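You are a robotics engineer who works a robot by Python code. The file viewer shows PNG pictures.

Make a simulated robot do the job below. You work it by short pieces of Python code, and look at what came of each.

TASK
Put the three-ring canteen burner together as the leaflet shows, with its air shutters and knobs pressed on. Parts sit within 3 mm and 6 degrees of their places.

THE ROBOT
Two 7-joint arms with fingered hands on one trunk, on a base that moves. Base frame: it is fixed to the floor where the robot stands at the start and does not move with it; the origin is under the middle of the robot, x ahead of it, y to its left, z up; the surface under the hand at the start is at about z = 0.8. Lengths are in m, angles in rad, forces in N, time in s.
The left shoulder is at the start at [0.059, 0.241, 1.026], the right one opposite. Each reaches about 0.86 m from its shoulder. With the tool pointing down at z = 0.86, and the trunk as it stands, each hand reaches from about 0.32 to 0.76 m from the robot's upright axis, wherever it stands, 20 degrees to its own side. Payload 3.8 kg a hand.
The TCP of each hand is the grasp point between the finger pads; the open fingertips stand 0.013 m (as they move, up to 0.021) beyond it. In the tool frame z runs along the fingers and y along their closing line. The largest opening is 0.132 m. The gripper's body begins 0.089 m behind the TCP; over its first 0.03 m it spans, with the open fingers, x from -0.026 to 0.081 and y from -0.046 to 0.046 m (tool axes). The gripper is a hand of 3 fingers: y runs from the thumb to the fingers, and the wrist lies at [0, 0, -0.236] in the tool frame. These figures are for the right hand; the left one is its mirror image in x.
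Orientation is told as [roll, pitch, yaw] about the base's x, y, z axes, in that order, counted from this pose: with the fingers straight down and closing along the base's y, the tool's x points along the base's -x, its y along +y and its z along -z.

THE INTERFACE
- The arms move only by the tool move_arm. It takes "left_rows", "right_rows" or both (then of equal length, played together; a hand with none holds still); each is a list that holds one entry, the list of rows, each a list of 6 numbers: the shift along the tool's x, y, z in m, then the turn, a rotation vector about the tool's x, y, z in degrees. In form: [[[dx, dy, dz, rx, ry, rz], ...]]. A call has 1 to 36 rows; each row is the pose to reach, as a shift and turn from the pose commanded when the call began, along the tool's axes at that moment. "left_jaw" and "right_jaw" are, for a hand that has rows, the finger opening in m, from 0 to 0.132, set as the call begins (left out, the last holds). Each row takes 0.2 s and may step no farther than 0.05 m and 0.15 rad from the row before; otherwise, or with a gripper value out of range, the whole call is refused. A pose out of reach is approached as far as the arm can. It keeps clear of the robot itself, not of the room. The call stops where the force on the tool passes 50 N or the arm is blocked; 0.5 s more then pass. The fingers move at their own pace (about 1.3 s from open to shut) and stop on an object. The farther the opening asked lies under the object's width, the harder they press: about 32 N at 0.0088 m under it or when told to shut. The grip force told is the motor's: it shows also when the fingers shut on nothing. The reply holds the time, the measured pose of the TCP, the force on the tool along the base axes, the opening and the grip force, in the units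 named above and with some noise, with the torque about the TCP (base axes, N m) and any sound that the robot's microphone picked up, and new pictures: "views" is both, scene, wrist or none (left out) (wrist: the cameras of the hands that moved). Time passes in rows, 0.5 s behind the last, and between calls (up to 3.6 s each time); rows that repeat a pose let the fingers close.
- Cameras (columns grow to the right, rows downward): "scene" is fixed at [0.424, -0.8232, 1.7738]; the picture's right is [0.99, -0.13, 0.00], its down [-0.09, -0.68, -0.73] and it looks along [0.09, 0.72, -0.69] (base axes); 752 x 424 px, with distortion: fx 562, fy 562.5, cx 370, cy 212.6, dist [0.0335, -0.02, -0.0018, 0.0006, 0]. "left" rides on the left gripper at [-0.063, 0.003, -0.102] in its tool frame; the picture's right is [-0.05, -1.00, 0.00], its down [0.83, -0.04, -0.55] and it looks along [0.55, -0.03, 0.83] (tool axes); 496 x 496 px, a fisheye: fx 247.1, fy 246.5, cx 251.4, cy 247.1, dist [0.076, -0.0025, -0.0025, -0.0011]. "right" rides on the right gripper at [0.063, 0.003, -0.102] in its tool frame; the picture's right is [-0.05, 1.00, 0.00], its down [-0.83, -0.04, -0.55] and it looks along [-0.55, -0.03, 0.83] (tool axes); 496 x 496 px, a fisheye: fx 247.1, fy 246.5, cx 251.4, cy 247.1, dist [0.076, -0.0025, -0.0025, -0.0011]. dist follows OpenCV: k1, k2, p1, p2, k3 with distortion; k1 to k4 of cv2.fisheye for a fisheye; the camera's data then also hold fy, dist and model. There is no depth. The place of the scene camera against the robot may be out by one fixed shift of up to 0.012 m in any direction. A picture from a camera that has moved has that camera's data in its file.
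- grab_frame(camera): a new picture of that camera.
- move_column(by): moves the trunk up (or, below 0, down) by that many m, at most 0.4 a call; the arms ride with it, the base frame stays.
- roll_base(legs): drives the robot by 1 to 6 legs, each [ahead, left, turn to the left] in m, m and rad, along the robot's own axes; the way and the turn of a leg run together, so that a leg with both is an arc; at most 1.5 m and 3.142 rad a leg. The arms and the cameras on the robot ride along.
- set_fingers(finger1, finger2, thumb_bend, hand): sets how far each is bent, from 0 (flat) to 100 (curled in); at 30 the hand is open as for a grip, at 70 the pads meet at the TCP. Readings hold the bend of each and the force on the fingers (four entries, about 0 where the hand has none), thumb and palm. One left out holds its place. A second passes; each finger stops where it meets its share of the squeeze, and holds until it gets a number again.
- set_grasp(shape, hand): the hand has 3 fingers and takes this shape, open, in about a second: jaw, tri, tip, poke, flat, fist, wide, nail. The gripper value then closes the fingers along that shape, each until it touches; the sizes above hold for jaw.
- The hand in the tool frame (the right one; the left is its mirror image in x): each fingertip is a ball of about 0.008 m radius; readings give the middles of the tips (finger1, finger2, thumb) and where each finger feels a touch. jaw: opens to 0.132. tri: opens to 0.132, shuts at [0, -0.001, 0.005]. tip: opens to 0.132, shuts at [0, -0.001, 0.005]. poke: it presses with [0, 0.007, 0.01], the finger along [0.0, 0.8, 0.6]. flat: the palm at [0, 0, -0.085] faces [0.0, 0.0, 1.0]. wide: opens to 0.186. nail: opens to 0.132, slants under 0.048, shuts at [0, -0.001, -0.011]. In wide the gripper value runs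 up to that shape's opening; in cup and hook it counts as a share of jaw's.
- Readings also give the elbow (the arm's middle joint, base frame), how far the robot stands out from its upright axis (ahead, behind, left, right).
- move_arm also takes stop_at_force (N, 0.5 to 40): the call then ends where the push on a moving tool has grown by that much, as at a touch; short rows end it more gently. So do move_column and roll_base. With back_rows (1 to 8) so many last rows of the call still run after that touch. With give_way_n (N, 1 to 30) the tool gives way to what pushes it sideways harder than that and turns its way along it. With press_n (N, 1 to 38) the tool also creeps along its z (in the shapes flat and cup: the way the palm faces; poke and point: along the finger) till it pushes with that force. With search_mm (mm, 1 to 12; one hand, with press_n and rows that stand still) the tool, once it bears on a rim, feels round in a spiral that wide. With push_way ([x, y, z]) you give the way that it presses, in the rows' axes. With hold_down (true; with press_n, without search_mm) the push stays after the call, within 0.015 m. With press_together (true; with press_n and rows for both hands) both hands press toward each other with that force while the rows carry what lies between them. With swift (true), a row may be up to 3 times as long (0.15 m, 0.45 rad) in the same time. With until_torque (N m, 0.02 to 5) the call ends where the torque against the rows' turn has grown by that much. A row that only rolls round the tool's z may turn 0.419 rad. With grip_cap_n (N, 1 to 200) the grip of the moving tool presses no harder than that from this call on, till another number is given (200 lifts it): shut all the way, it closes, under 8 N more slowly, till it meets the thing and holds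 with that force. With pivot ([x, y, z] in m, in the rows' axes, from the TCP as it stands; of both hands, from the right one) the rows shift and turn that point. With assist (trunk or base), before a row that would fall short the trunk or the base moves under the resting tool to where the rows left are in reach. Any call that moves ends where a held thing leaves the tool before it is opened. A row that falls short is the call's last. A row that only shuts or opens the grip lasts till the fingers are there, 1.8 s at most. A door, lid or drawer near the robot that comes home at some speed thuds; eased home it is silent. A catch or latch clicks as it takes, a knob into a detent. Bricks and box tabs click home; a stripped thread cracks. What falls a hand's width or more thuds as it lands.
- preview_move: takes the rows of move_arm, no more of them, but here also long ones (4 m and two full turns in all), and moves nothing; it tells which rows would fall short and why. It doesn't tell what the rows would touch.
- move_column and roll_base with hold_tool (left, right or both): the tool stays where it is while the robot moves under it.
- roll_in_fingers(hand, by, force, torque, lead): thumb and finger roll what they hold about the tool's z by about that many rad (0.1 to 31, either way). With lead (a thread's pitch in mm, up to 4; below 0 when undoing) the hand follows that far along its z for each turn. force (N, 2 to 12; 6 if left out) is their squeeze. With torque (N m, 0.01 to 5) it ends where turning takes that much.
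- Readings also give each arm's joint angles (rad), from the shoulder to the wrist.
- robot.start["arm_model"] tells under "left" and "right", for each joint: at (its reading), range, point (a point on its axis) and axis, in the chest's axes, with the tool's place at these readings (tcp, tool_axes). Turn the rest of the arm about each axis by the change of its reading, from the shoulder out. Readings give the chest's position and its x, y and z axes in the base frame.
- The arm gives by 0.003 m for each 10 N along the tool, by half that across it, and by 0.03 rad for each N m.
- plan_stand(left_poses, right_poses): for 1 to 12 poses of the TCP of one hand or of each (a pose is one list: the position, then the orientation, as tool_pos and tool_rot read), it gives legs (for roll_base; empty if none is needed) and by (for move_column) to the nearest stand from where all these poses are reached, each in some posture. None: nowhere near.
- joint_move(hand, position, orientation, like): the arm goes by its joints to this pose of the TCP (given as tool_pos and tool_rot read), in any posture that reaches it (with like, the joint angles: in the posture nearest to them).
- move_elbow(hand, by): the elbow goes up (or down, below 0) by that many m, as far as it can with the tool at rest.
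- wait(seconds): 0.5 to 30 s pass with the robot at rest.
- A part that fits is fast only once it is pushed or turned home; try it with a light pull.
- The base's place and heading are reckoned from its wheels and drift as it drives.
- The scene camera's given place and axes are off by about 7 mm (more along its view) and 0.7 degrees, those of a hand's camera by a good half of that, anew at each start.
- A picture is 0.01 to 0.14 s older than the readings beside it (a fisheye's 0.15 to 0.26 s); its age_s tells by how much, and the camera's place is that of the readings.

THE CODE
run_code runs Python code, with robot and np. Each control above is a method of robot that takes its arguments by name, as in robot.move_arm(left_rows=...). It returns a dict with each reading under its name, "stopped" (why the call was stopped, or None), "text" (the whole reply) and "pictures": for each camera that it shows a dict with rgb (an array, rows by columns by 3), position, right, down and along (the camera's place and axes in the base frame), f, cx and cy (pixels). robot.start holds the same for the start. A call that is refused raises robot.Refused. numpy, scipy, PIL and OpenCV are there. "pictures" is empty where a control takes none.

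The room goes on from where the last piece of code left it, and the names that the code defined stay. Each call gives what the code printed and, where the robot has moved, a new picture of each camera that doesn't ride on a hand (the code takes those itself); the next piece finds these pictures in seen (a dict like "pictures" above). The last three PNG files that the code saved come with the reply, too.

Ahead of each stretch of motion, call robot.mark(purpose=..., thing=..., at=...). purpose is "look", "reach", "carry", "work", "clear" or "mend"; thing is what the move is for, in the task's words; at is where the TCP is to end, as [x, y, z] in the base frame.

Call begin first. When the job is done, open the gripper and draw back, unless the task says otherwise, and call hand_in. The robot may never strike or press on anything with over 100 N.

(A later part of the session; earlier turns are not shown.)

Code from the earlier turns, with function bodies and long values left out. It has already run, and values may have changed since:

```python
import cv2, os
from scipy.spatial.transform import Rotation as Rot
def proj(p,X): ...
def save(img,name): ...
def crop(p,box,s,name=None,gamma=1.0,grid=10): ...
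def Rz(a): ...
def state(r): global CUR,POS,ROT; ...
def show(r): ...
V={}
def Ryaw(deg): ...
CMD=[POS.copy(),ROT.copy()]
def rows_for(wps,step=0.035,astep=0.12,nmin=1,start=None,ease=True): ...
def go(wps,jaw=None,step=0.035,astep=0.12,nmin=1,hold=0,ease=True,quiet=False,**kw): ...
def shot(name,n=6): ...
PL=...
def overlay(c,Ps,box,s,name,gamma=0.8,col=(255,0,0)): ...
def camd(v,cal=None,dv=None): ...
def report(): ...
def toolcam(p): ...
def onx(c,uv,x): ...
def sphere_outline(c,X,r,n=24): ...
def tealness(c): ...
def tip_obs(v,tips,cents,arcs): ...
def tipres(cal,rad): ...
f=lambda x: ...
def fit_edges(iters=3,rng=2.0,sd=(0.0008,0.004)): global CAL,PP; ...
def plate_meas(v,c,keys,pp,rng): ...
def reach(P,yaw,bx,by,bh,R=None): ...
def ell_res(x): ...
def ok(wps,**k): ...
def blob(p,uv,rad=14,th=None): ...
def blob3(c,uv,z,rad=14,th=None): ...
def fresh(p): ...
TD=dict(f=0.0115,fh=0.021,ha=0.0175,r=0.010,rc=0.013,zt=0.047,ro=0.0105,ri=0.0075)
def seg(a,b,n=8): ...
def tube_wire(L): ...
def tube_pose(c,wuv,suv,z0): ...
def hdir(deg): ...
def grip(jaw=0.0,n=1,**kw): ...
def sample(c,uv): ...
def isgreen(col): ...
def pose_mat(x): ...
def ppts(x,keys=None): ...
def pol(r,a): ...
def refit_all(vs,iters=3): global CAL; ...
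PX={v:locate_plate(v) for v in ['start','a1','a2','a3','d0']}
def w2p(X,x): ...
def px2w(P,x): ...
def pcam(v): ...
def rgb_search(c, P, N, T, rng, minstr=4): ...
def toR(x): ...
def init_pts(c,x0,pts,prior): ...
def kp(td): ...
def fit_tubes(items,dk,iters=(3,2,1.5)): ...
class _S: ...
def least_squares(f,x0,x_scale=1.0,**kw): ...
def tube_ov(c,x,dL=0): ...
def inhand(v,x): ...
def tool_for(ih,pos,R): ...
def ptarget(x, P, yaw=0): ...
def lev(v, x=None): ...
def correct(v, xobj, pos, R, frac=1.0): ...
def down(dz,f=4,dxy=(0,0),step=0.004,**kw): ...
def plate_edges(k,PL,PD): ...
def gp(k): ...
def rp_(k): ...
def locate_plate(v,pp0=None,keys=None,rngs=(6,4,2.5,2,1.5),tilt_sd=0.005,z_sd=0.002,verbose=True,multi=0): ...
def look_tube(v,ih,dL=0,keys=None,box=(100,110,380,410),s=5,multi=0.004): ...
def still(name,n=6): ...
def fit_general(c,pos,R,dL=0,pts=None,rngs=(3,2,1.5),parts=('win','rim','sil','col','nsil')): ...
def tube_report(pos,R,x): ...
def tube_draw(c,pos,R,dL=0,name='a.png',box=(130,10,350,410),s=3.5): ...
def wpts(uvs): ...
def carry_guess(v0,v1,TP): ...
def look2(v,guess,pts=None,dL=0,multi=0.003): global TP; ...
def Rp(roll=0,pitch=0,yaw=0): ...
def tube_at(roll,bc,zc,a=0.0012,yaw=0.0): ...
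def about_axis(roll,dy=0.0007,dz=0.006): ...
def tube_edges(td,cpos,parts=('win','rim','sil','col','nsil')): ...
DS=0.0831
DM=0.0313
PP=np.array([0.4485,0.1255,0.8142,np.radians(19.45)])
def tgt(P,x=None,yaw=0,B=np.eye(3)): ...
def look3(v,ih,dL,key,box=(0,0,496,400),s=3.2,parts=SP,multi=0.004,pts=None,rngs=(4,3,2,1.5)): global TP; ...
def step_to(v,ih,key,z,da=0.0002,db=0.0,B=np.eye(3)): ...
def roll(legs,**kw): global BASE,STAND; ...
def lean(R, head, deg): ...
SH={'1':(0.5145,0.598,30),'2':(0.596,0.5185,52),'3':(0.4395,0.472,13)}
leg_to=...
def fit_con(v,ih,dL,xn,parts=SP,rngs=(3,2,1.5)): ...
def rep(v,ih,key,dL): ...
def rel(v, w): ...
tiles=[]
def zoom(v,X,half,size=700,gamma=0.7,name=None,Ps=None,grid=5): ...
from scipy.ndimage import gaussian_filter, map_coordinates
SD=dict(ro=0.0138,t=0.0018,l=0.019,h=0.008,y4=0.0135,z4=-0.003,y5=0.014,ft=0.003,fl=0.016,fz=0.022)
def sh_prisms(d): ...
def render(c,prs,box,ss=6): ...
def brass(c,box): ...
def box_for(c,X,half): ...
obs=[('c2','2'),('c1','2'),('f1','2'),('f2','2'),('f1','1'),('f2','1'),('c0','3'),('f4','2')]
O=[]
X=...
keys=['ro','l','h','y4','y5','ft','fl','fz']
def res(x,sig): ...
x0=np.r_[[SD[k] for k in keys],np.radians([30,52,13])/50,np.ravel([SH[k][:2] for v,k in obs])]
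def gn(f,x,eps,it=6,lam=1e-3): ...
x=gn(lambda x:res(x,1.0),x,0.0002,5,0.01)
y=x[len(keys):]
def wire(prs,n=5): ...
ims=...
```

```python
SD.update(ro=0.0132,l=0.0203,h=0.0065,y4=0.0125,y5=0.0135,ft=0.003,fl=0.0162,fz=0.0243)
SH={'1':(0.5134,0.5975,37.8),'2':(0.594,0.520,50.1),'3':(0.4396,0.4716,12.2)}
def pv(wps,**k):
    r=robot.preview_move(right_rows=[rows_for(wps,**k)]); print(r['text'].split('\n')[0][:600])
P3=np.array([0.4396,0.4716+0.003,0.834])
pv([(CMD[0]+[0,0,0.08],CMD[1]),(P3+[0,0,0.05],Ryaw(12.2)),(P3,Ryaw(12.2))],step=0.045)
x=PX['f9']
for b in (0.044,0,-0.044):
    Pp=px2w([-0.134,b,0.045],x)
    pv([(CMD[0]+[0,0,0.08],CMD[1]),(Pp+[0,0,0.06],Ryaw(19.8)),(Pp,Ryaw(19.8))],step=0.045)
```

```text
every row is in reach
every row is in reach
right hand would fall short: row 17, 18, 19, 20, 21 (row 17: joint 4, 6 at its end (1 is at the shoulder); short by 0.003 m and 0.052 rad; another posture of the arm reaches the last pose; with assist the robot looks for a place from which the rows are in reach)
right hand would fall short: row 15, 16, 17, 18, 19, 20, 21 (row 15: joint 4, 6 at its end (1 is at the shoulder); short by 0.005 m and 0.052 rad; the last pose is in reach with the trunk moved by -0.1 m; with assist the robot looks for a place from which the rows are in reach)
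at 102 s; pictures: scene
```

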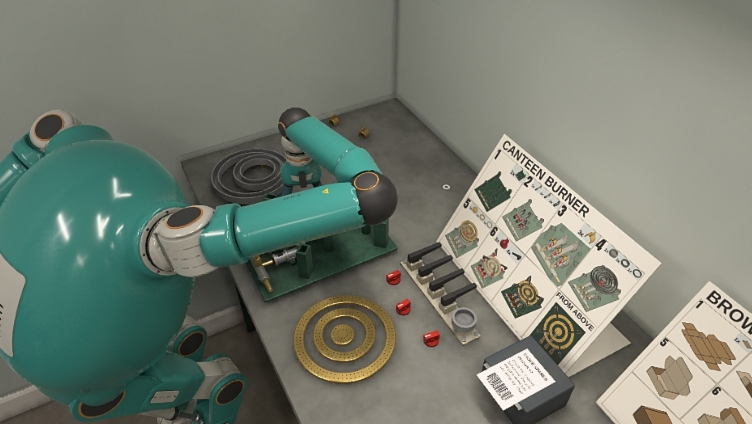

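```python
def release(jaw,wps,step=0.035,astep=0.12,pre=1,**kw):
    rows=[[0.0]*6]*pre+rows_for(wps,step,astep)
    r=robot.move_arm(right_rows=[rows],right_jaw=float(jaw),**kw); show(r)
    if r['stopped'] is None: CMD[:]=[np.array(wps[-1][0],float),wps[-1][1].copy()]
    else: CMD[:]=[POS.copy(),ROT.copy()]
    return r
end=CMD[0]+[0.0,0.012,0.10]
robot.mark(purpose='clear',thing='medium mixing tube',at=list(map(float,end)))
release(0.038,[(CMD[0]+[0,0,0.03],CMD[1]),(end,Ryaw(-68))],step=0.03)
robot.mark(purpose='reach',thing='air shutter',at=list(map(float,P3)))
r=robot.set_grasp(shape='tip',hand='right'); show(r); print(r['right_fingertips'],r['right_bend'])
p=shot('g0'); PX['g0']=locate_plate('g0',multi=0.005); overlay(camd('g0'),[ppts(PX['g0'])],(60,60,420,380),3.2,'a.png',0.65);
```

```text
t 104.5 stop None pos [0.4033 0.1728 0.9617] rpy [ -0.3   0.3 -67.8] F [-0.2, -0.1, 0.0] M [-0.01, -0.02, -0.02] w 0.0393 g 0.1 q [2.211, 1.22, -1.171, 2.107, 1.976, -1.691, 1.674] elb [0.5196, -0.0988, 1.1518]
  > right joints allow a turn about the tool's z of: [1.396, -4.712]
t 105.4 stop None pos [0.4032 0.1728 0.9613] rpy [ -0.3   0.2 -68. ] F [-0.7, 0.2, 0.1] M [-0.02, 0.03, -0.02] w 0.1317 g 0.1 q [2.21, 1.22, -1.173, 2.107, 1.976, -1.691, 1.676] elb [0.5204, -0.101, 1.1494]
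[[0.0128, 0.072, 0.0057], [-0.0117, 0.0731, 0.0061], [0.0, -0.0752, 0.0048]] [31.0, 31.0, 31.0]
g0 tool [0.4025 0.1717 0.9612] [ -0.42   0.27 -67.91] sd [0. 0. 0.]
plate g0 [0.447  0.1283 0.8143] [19.75  0.39  0.36] n 150 mad 0.24 score 479.0
at 105 s; pictures: scene, a.png
```

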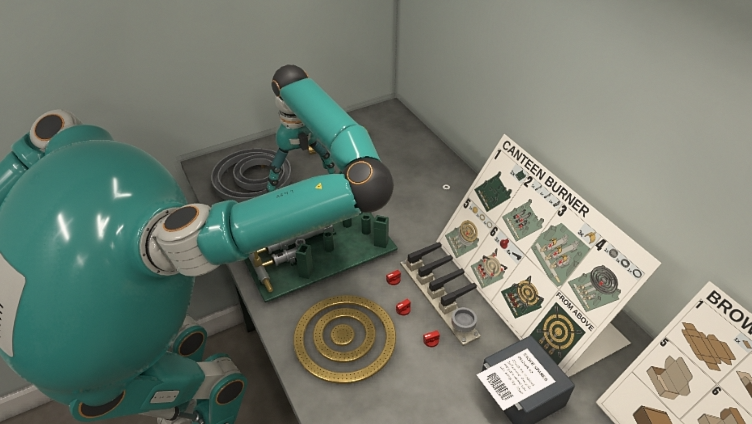

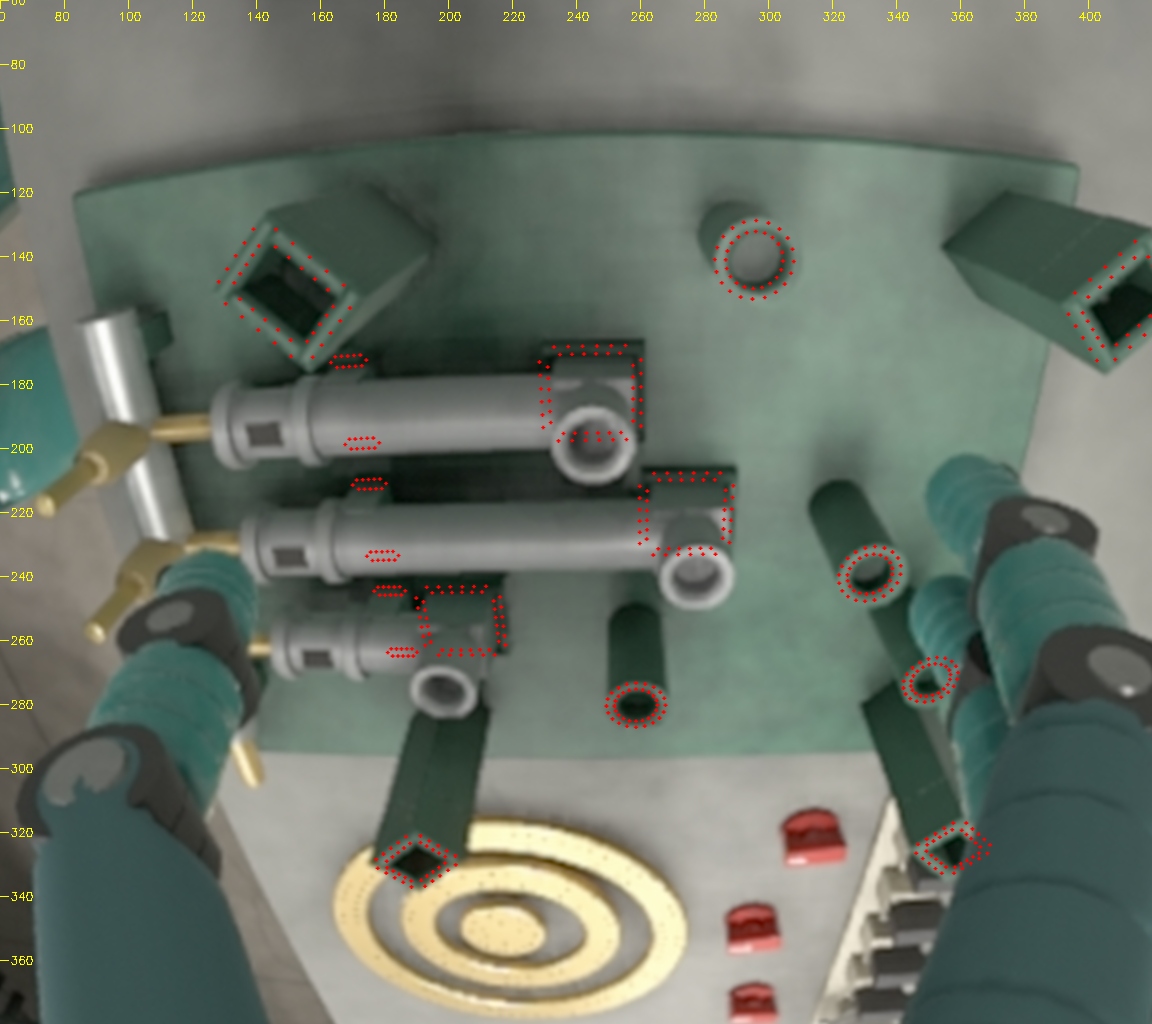

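```python
c=camd('g0'); x=PX['g0']; Ps=[]
for key,dL in (('sL',DM),('sM',0),('sR',DS)):
    pos,R=tgt([*PL[key],0.004],x)
    T_=fit_general(c,pos,R,dL,rngs=(2,1.5,1.5),parts=('win','rim','sil','col'))
    e=Rot.from_matrix(toR(x).T@T_[1]).as_euler('ZYX',degrees=True)
    print(key,'foot',((w2p(T_[0],x)-[*PL[key],0])*1000).round(1),'win',(w2p(T_[0]+T_[1]@[-TD['L']+dL,0,TD['ha']],x)*1000).round(1),e.round(1))
    Ps.append(tube_edges(dict(TD,L=TD['L']-dL),(c['position']-pos)@R,('win','rim','sil','col'))[0]@R.T+pos)
overlay(c,Ps,(110,160,310,300),5.5,'b.png',0.65)
pre=P3+[0,0,0.035]
wps=[(np.array([0.42,0.33,0.955]),Ryaw(-25)),(P3+[-0.003,-0.012,0.07],Ryaw(8)),(pre,Ryaw(12.2))]
if ok(wps):
    go(wps,jaw=0.02)
    p=still('g1'); print(CUR['right_fingertips'])
    crop(p,(120,80,380,340),4,'a.png',0.7,grid=10)
```

```text
mad 0.13 107
sL foot [ 2.6 -0.5  7.2] win [-131.5   43.5   21.6] [ 0.2 -1.2 -0.9]
mad 0.18 107
sM foot [0.9 0.2 6.7] win [-133.2   -1.2   20.8] [ 0.7 -1.  -1.2]
mad 0.11 78
sR foot [1.3 0.8 6.4] win [-132.7  -43.    22.2] [-0.1 -0.7 -0.5]
t 108.6 stop None pos [0.4385 0.4739 0.8674] rpy [-0.2  0.3 12.8] F [0.7, 0.1, 0.0] M [-0.02, 0.01, 0.02] w 0.0204 g 0.1 q [2.211, 0.168, -1.267, 0.52, 1.585, -1.653, -0.335] elb [0.3762, 0.1821, 1.0799]
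  > right joints allow a turn about the tool's z of: [3.316, -2.618]
  err mm [-1.1 -0.7 -1.6] deg [-0.24  0.3   0.58]
F [0.1, -0.2, 0.9] M [0.01, 0.0, 0.0] w 0.0204 g 0.1
g1 tool [0.4375 0.4739 0.8673] [-0.14  0.27 12.66] sd [0. 0. 0.]
[[0.0117, 0.0178, 0.0056], [-0.0123, 0.0175, 0.0053], [-0.0005, -0.0188, 0.0041]]
at 109 s; pictures: scene, b.png, a.png
```

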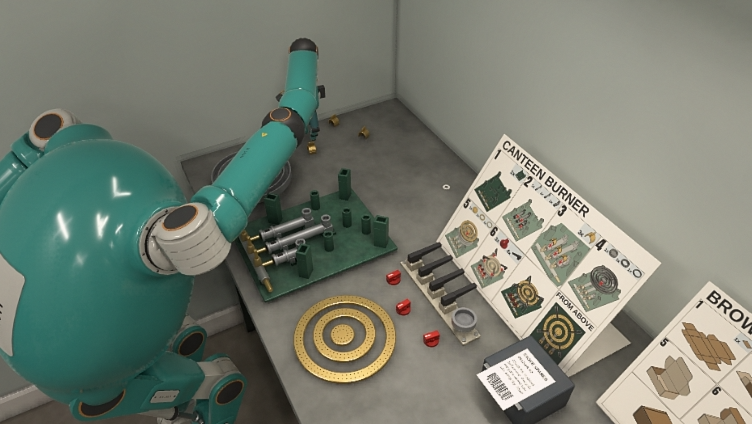

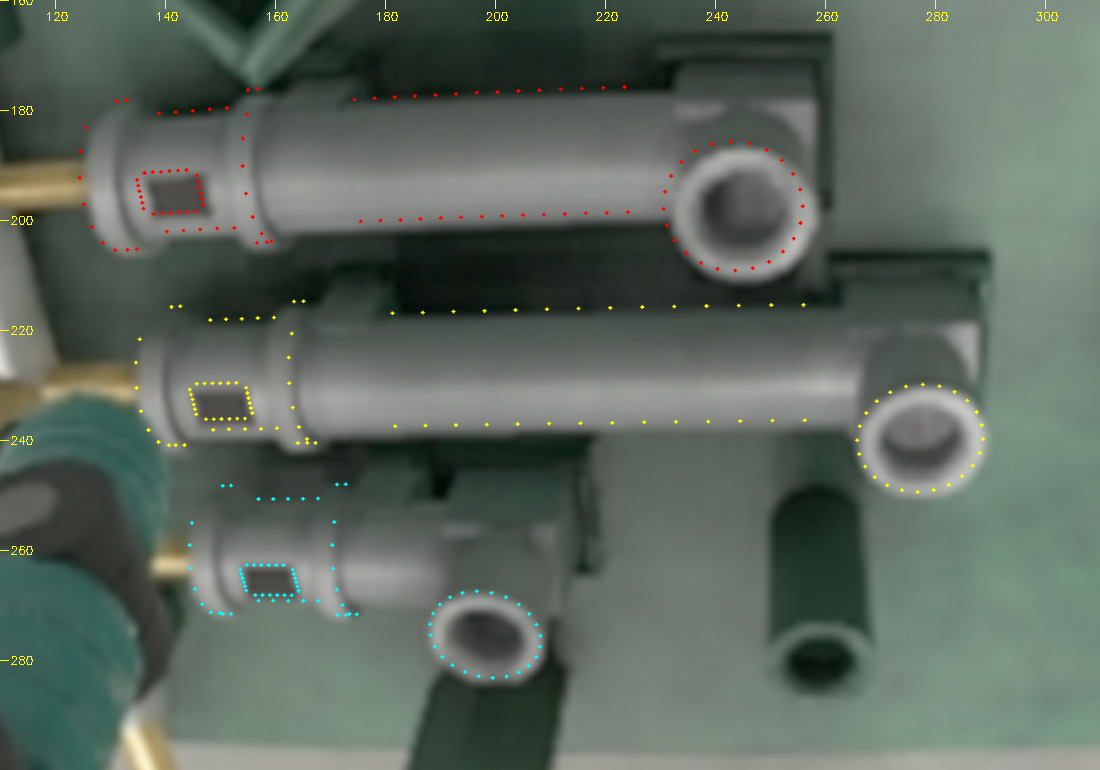

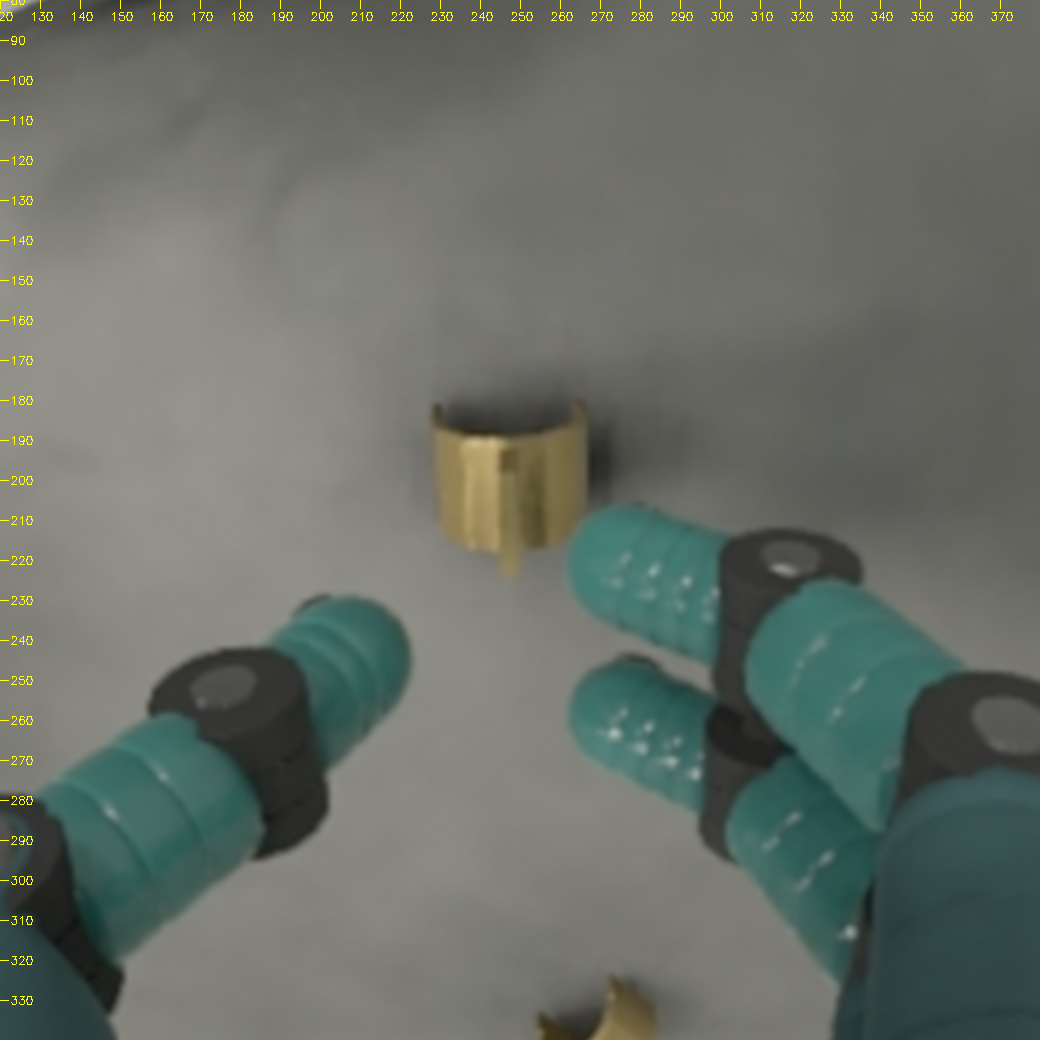

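```python
def brass(c,box):
    I=c['rgb'][box[1]:box[3],box[0]:box[2]].astype(np.float32); s=(I[...,0]-I[...,2])/(I[...,0]+8)
    grn=(I[...,1]-I[...,0])/(I[...,1]+8)
    return np.clip((s-0.12)/0.22,0,1),grn
def fit_sil(c,prs,pos,R,free,half,maskf=brass,sigs=(2.0,0.8),wfun=None,prior=None):
    b=box_for(c,pos,half); m,grn=maskf(c,b); w=1.0-cv2.dilate((grn>0.12).astype(np.uint8),np.ones((4,4),np.uint8))
    if wfun: w=w*wfun(b)
    free=np.array(free,float)   # rows: 6-vectors (world shift, rotvec)
    def ap(x):
        d=x@free; return pos+d[:3],Rot.from_rotvec(d[3:]).as_matrix()@R
    def f(x,sig):
        p_,R_=ap(x); r=gaussian_filter((render(c,[p@R_.T+p_ for p in prs],b)-m)*w,sig).ravel()
        return r if prior is None else np.r_[r,x*prior]
    x=np.zeros(len(free))
    for sig in sigs: x=gn(lambda x:f(x,sig),x,0.0002,5,0.003)
    print('sil rms',np.sqrt(np.sum(f(x,0.8)**2)).round(2)); return ap(x)
E6=np.eye(6); FXY=[E6[0],E6[1],E6[5]*60]; FXYZ=FXY+[E6[2]]
c=camd('g1'); p=V['g1']
for fr in (FXY,FXYZ):
    sp,sR=fit_sil(c,sh_prisms(SD),np.array([0.4396,0.4746,0.8025+SD['h']]),Rz(np.radians(12.2)),fr,0.03)
    print(sp.round(4),np.degrees(np.arctan2(sR[1,0],sR[0,0])).round(1),'in tool',(p['tR'].T@(sp-p['tp'])*1000).round(1))
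    if len(fr)==3: SP3=(sp,sR)
zoom('g1',SP3[0]+[0,0,0.008],0.025,900,name='a.png',Ps=wire(sh_prisms(SD))@SP3[1].T+SP3[0]);
```

```text
sil rms 4.81
[0.4332 0.474  0.809 ] 11.2 in tool [ 3.9  1.2 58.3]
sil rms 3.1
[0.4308 0.4738 0.8148] 11.1 in tool [ 6.3  1.5 52.5]
at 109 s; pictures: a.png
```

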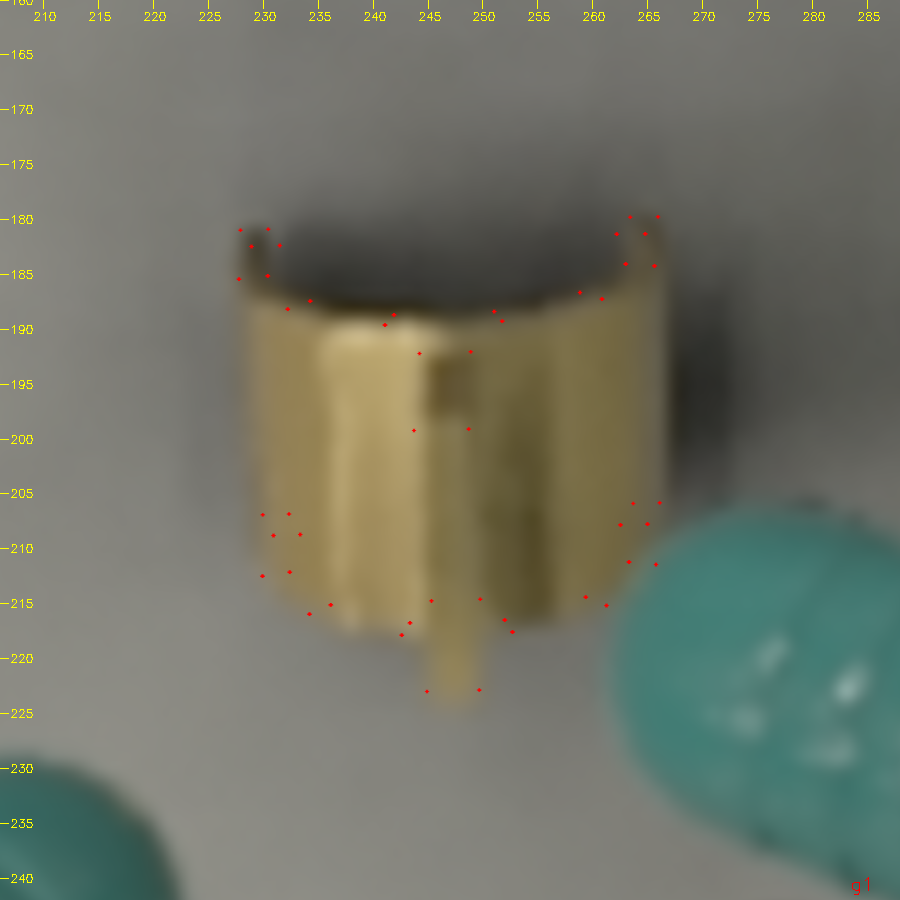

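```python
SD.update(fl=0.0172,fz=0.0235)
yaw=np.degrees(np.arctan2(SP3[1][1,0],SP3[1][0,0]))
G=np.r_[SP3[0][:2],0.834]
w=rel('g1',(G,Ryaw(yaw)))
go([(w[0]+[0,0,0.012],w[1]),w],jaw=0.012,step=0.012,stop_at_force=3)
p=still('g2'); c=camd('g2')
for fr in (FXY,FXYZ):
    sp,sR=fit_sil(c,sh_prisms(SD),*SP3,fr,0.03)
    print(sp.round(4),np.degrees(np.arctan2(sR[1,0],sR[0,0])).round(1),'in tool',(p['tR'].T@(sp-p['tp'])*1000).round(1))
    if len(fr)==3: SP3b=(sp,sR)
zoom('g2',SP3b[0]+[0,0,0.014],0.028,900,name='a.png',Ps=wire(sh_prisms(SD))@SP3b[1].T+SP3b[0]);
```

```text
t 110.8 stop None pos [0.4341 0.474  0.8339] rpy [ 0.2 -0.1 11.3] F [0.2, -0.2, 0.0] M [-0.01, 0.0, 0.01] w 0.0111 g 0.1 q [2.147, 0.187, -1.272, 0.611, 1.552, -1.6, -0.258] elb [0.387, 0.1786, 1.0612]
  > right joints allow a turn about the tool's z of: [3.142, -2.618]
  err mm [-1.2 -0.7 -1.8] deg [-0.01  0.21  0.59]
F [0.1, 0.2, 0.1] M [0.01, 0.02, 0.01] w 0.0117 g 0.1
g2 tool [0.434  0.4731 0.8337] [ 0.14  0.03 11.22] sd [0. 0. 0.]
sil rms 3.14
[0.4336 0.474  0.809 ] 11.2 in tool [ 0.2  0.8 24.7]
sil rms 2.55
[0.4321 0.4739 0.8116] 10.8 in tool [ 1.7  1.1 22. ]
at 111 s; pictures: scene, a.png
```

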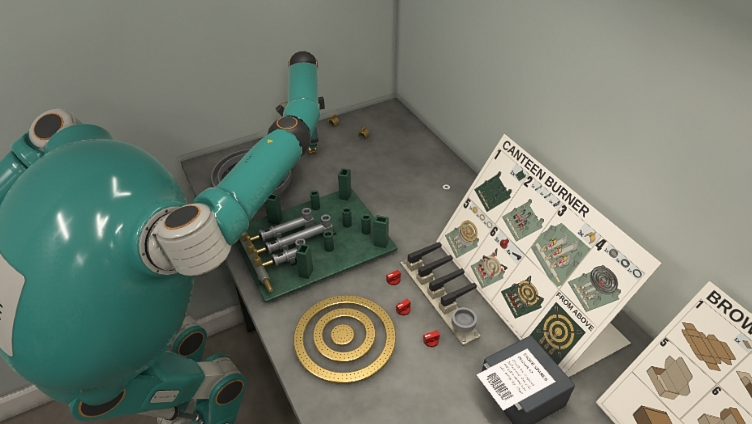

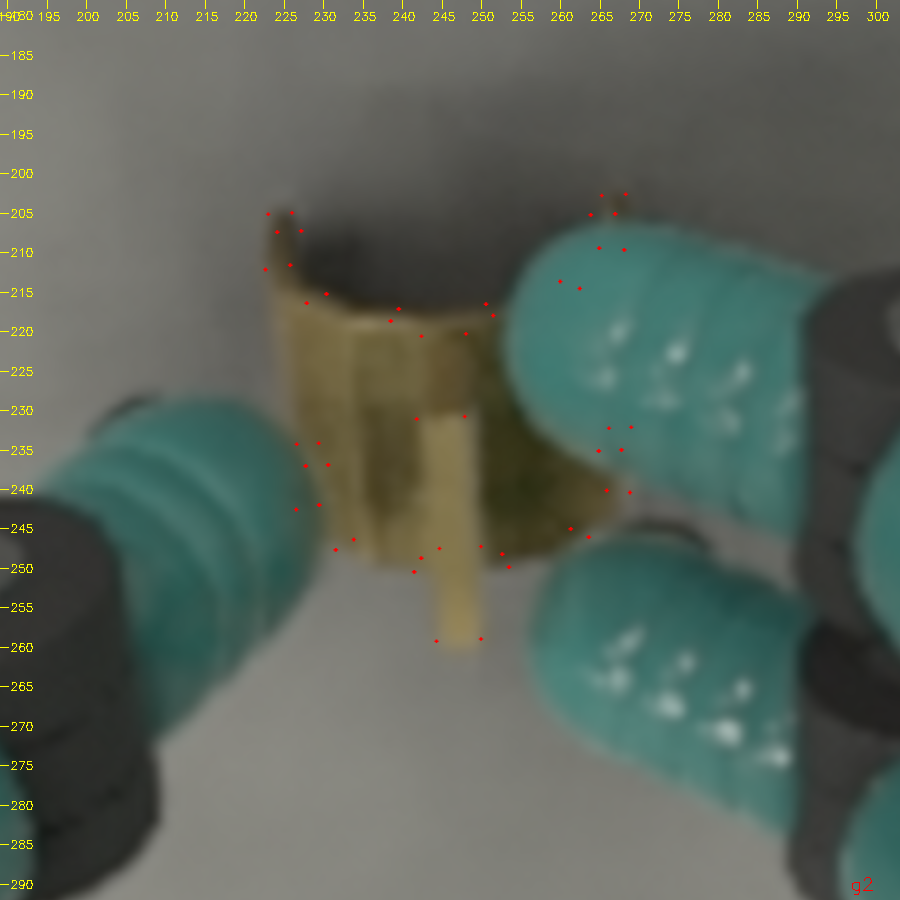

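```python
r=grip(0.0,grip_cap_n=18)
p=still('g3'); c=camd('g3'); print(CUR['right_finger forces'],CUR['right_touch'],CUR['right_fingertips'],CUR['right_bend'])
sp,sR=fit_sil(c,sh_prisms(SD),*SP3b,FXY,0.03)
print(sp.round(4),np.degrees(np.arctan2(sR[1,0],sR[0,0])).round(1),'in tool',(p['tR'].T@(sp-p['tp'])*1000).round(1))
zoom('g3',sp+[0,0,0.014],0.028,900,name='a.png',Ps=wire(sh_prisms(SD))@sR.T+sp);
```

```text
t 112.4 stop None pos [0.4346 0.4739 0.8347] rpy [ 0.3 -0.1 11.2] F [-0.4, 0.8, 2.8] M [0.11, 0.05, -0.05] w 0.0001 g 17.8 q [2.149, 0.187, -1.271, 0.609, 1.553, -1.6, -0.258] elb [0.387, 0.1786, 1.0612]
  > right joints allow a turn about the tool's z of: [3.142, -2.618]
  tips [[0.0114, 0.008, 0.0059], [-0.0118, 0.0065, 0.0053], [-0.0008, -0.0081, 0.0041]] [8.1, 5.4, 0.1, 0.1, 11.5, 0.1]
F [-1.2, 1.7, 2.9] M [0.09, 0.02, 0.01] w 0.0001 g 18.0
g3 tool [0.433  0.4742 0.8342] [ 0.28  0.12 11.27] sd [0. 0. 0.]
[9.8, 7.9, 0.1, 0.1, 17.2, 0.0] [[0.0085, 0.0059, 0.0127], [-0.0089, 0.0014, 0.0046], [-0.0004, -0.0024, 0.0056]] [[0.0114, 0.008, 0.0059], [-0.0118, 0.0065, 0.0053], [0.0001, -0.0064, 0.0037]] [70.0, 70.0, 70.0]
sil rms 3.16
[0.4335 0.4712 0.809 ] 13.3 in tool [ 0.1 -3.2 25.1]
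at 113 s; pictures: scene, a.png
```

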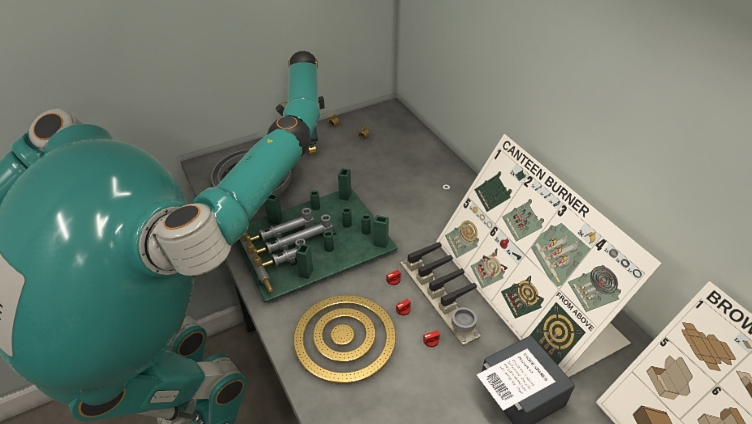

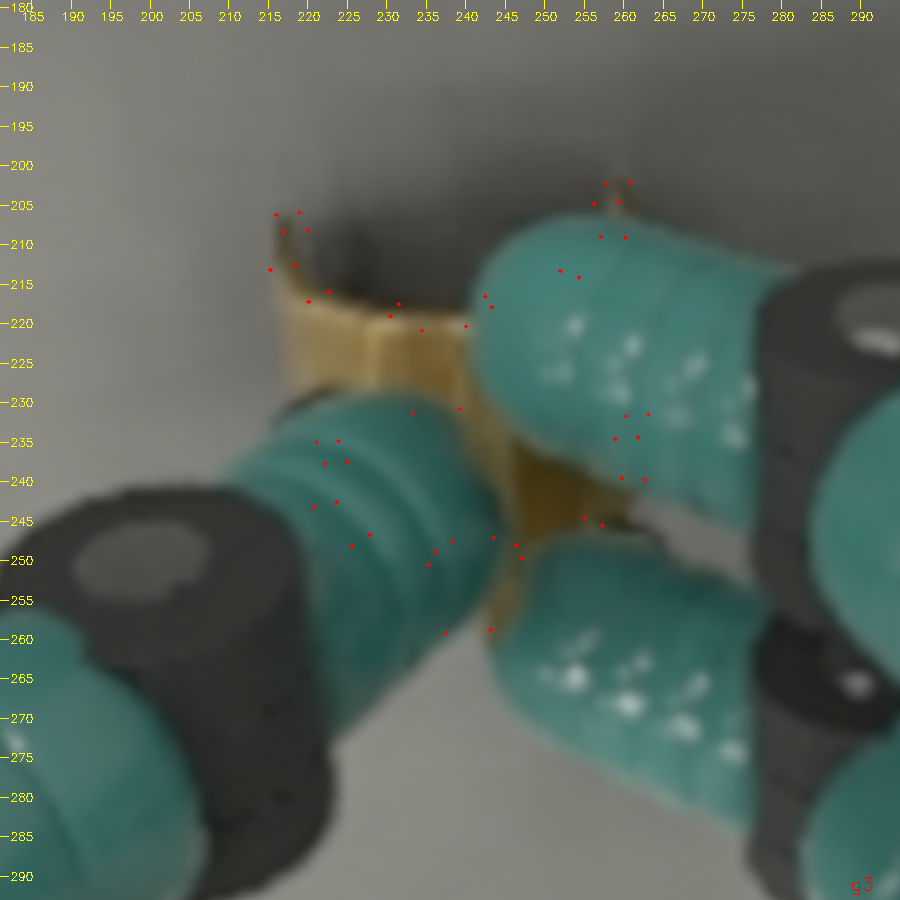

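```python
x=PX['f9']; PP[:]=np.r_[x[:3],x[3]]
hov=px2w([-0.1335,0.042,0.0455+0.042],x); Rh=lean(Ryaw(np.degrees(x[3])),np.degrees(x[3])-90,5)
wps=[(CMD[0]+[-0.003,-0.006,0.04],CMD[1]),(np.array([0.40,0.36,0.945]),Ryaw(14)),(hov+[0.012,0.04,0.055],Rh),(hov,Rh)]
if ok(wps):
    robot.mark(purpose='carry',thing='air shutter',at=list(map(float,px2w([-0.1335,0.044,0.0455],x))))
    go(wps)
    p=still('g4'); print(CUR['right_finger forces'],CUR['right_touch'],CUR['right_fingertips'])
    PX['g4']=locate_plate('g4',multi=0.005); overlay(camd('g4'),[ppts(PX['g4'])],(60,20,440,400),2.8,'b.png',0.65)
    crop(p,(190,150,310,280),8,'a.png',0.6,grid=10)
```

```text
t 116.6 stop None pos [0.3095 0.1248 0.9071] rpy [ 5.   0.5 20.2] F [-0.6, -0.2, 0.0] M [0.02, 0.04, 0.02] w 0.0001 g 18.0 q [1.637, 0.885, -0.52, 2.512, 1.859, -2.005, 0.668] elb [0.5248, -0.0467, 0.988]
  > right hand out of reach, approached as far as the arm can: row 15 (row 15: joint 4, 6 at its end (1 is at the shoulder); short by 0.007 m and 0.0 rad)
  > right joints allow a turn about the tool's z of: [2.269, -3.665]
  err mm [0.4 1.7 5. ] deg [-0.17  0.43  0.34]
F [-0.4, -0.7, 0.0] M [0.0, 0.02, 0.01] w 0.0001 g 18.0
g4 tool [0.3085 0.1246 0.9061] [ 4.88  0.54 20.06] sd [0. 0. 0.]
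[9.8, 8.2, 0.0, 0.0, 16.4, 0.0] [[0.008, 0.0027, 0.0064], [-0.01, 0.0022, 0.0045], [-0.0011, -0.001, 0.0055]] [[0.0117, 0.0063, 0.0049], [-0.0118, 0.0065, 0.0053], [0.0001, -0.0064, 0.0037]]
plate g4 [0.4482 0.125  0.8126] [19.75 -0.11  0.39] n 95 mad 0.22 score 342.0
at 117 s; pictures: scene, b.png, a.png
```

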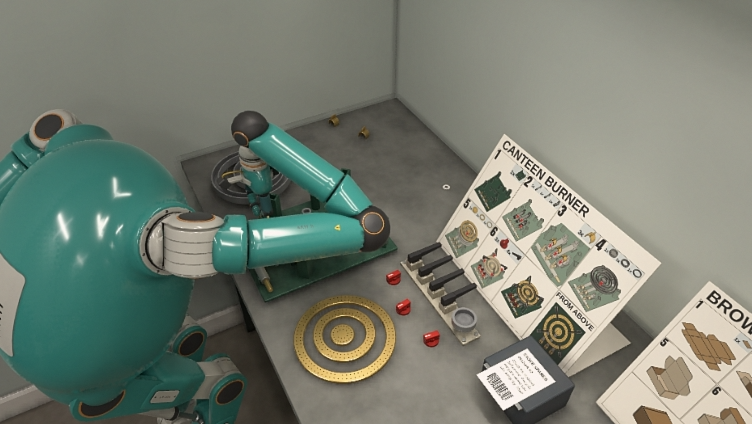

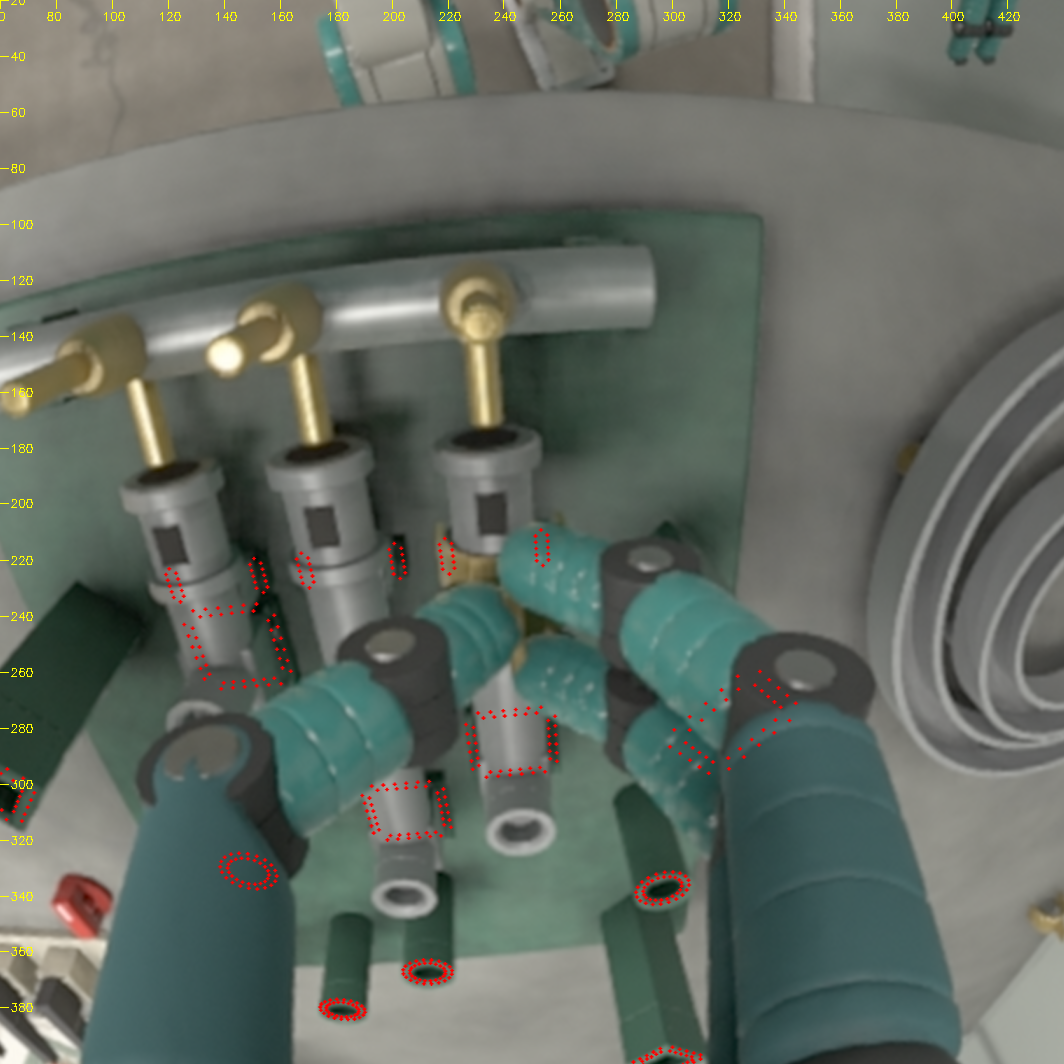

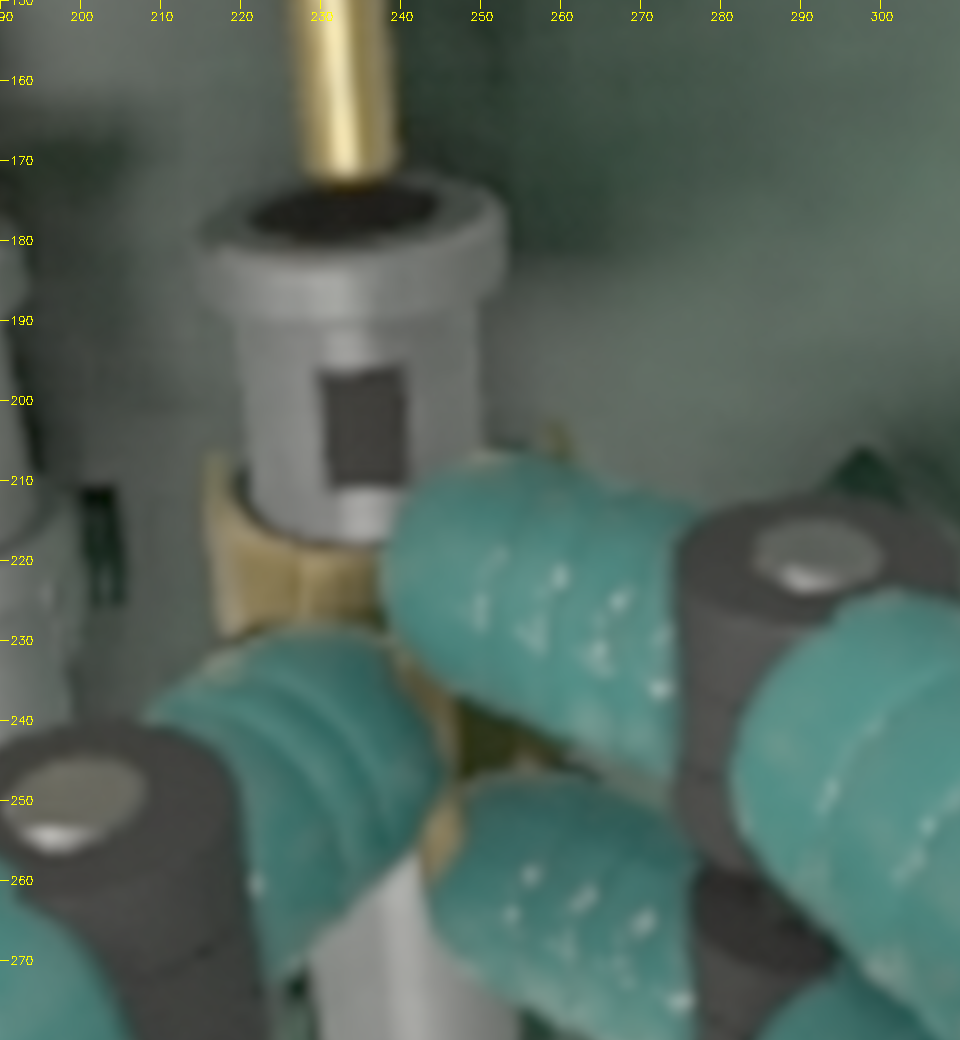

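```python
r=roll([leg_to(-0.003,0.040,23)],hold_tool='right')
p=still('g5'); fresh(p)
PX['g5']=locate_plate('g5',multi=0.005); overlay(camd('g5'),[ppts(PX['g5'])],(60,100,400,400),3.2,'b.png',0.65)
```

```text
t 119.6 stop None pos [0.3101 0.1278 0.9068] rpy [ 4.9  0.2 19.9] F [0.2, -0.8, -1.0] M [-0.02, 0.0, 0.01] w 0.0001 g 17.8 q [1.745, 0.672, -0.682, 2.325, 1.719, -2.011, 0.473] elb [0.4886, -0.0898, 0.9887]
base [-0.0051  0.04    0.405 ] 23.2 [0.009 0.039 0.   ] [0.0403, 0.0559, 1.0455]
cmd-meas [-1.  -4.7 -4.7]
F [-0.1, 0.3, -0.6] M [0.01, 0.02, 0.05] w 0.0001 g 18.3
g5 tool [0.3093 0.1255 0.907 ] [ 5.03  0.19 19.89] sd [0. 0. 0.]
plate g5 [0.4489 0.1259 0.8143] [19.76  0.02  0.25] n 105 mad 0.21 score 344.0
at 120 s; pictures: scene, b.png
```

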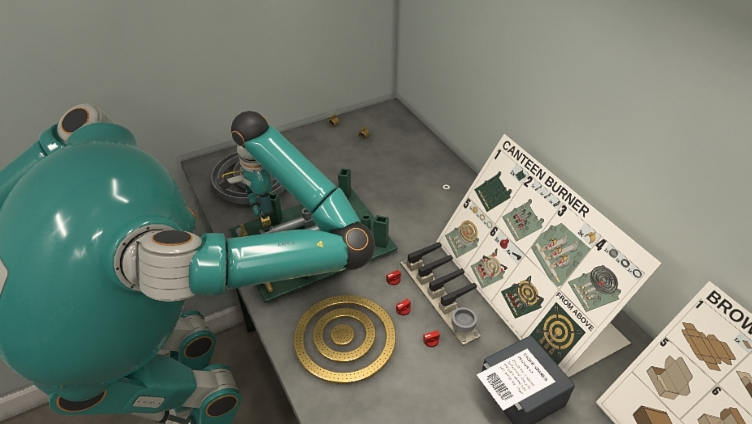

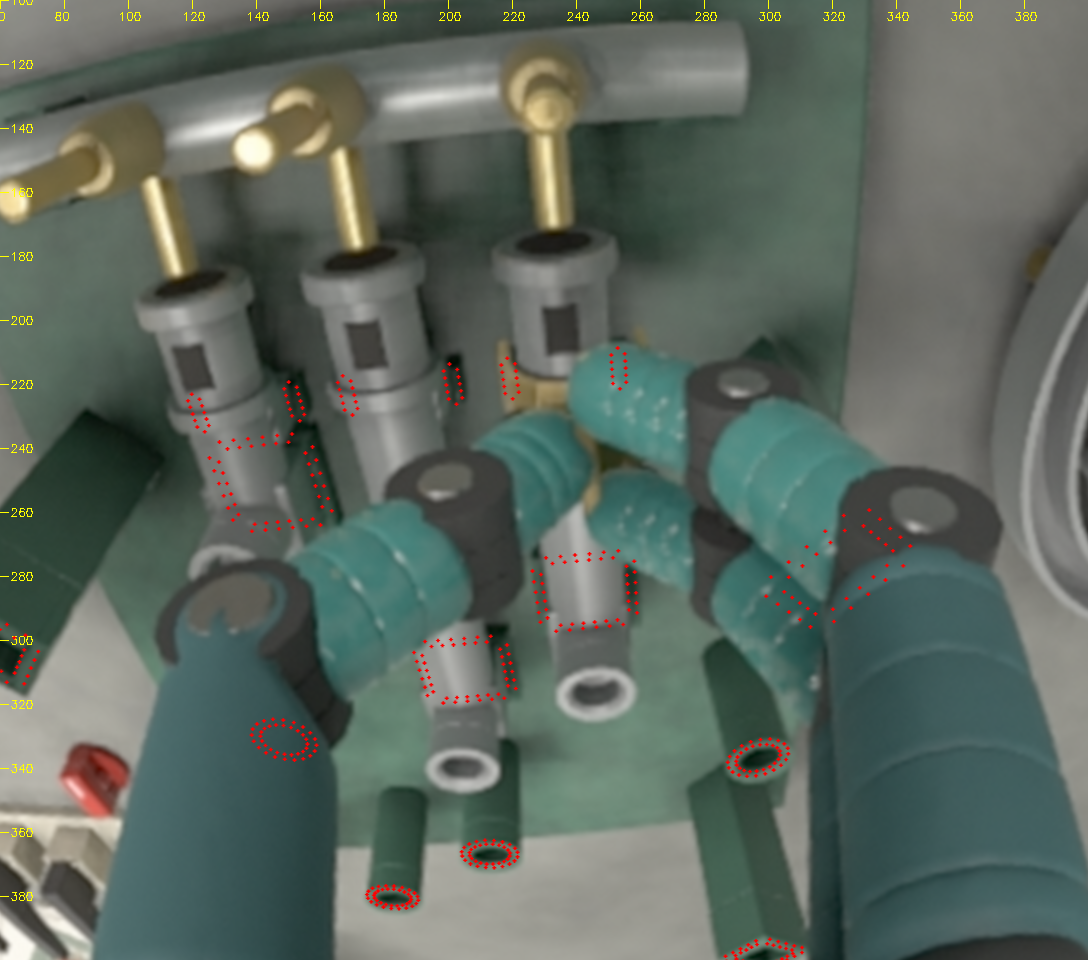

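```python
def winpts(a0,b0,z0,cp,col=True):
    # features round a tube's window, in plate frame; z0 = axis height
    P=[];N=[];T=[]; hw=TD['hw']-TD['ha']
    for k in np.linspace(-.7,.7,6):
        for s in (1,-1):
            P.append([s*TD['wl'],k*TD['ww'],hw]);N.append([s,0,0]);T.append([0,1,0]); P.append([k*TD['wl'],s*TD['ww'],hw]);N.append([0,s,0]);T.append([1,0,0])
    return np.array(P)+[a0,b0,z0],np.array(N,float),np.array(T,float)
def collarpts(a0,b0,z0):
    P=[]
    for a in np.radians(np.linspace(-80,80,11)):
        for xx in (-TD['c1'],-TD['c0'],TD['c0'],TD['c1']): P.append([a0+xx,b0+TD['rc']*np.sin(a),z0+TD['rc']*np.cos(a)])
    return np.array(P)
def win(v,a0,b0,z0=0.0205,rngs=(3,2,1.5)):
    c=pcam(v); y=np.array([a0,b0])
    for rng in rngs:
        P,N,T=winpts(*y,z0,c['position']); q,n,st,k=rgb_search(c,P,N,T,rng,12)
        s=least_squares(lambda y: np.sum((proj(c,winpts(*y,z0,None)[0][k])-q[k])*n[k],1),y,loss='soft_l1',f_scale=0.4,x_scale=0.001); y=s.x
    print('win',v,(y*1000).round(1),k.sum(),np.median(abs(s.fun)).round(2)); return y
Ps=[]
for b in (0.044,0,-0.044):
    y=win('g5',-0.133,b); Ps+= [px2w(winpts(*y,0.0205,None)[0],PX['g5']),px2w(collarpts(*y,0.0205),PX['g5'])]
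    if b>0: WL=y
p=V['g5']
B0=Ryaw(0).T   # shutter axes in the tool frame when held square
def sh_ih(x=0.0002,y=-0.0031,z=0.0238,roll=-6,pitch=0,yaw=1.5): return (np.array([x,y,z]),B0@Rot.from_euler('ZYX',[yaw,pitch,roll],degrees=True).as_matrix())
IHs=sh_ih()
def shw(v,ih): p=V[v]; return wire(sh_prisms(SD))@(p['tR']@ih[1]).T+p['tp']+p['tR']@ih[0]
overlay(camd('g5'),[np.vstack(Ps[0::2]),np.vstack(Ps[1::2]),shw('g5',IHs)],(145,160,285,270),8,'a.png',0.6);
```

```text
win g5 [-130.6   44.4] 24 0.15
win g5 [-1.317e+02 -1.000e-01] 24 0.09
win g5 [-131.7  -43.4] 24 0.15
at 120 s; pictures: a.png
```

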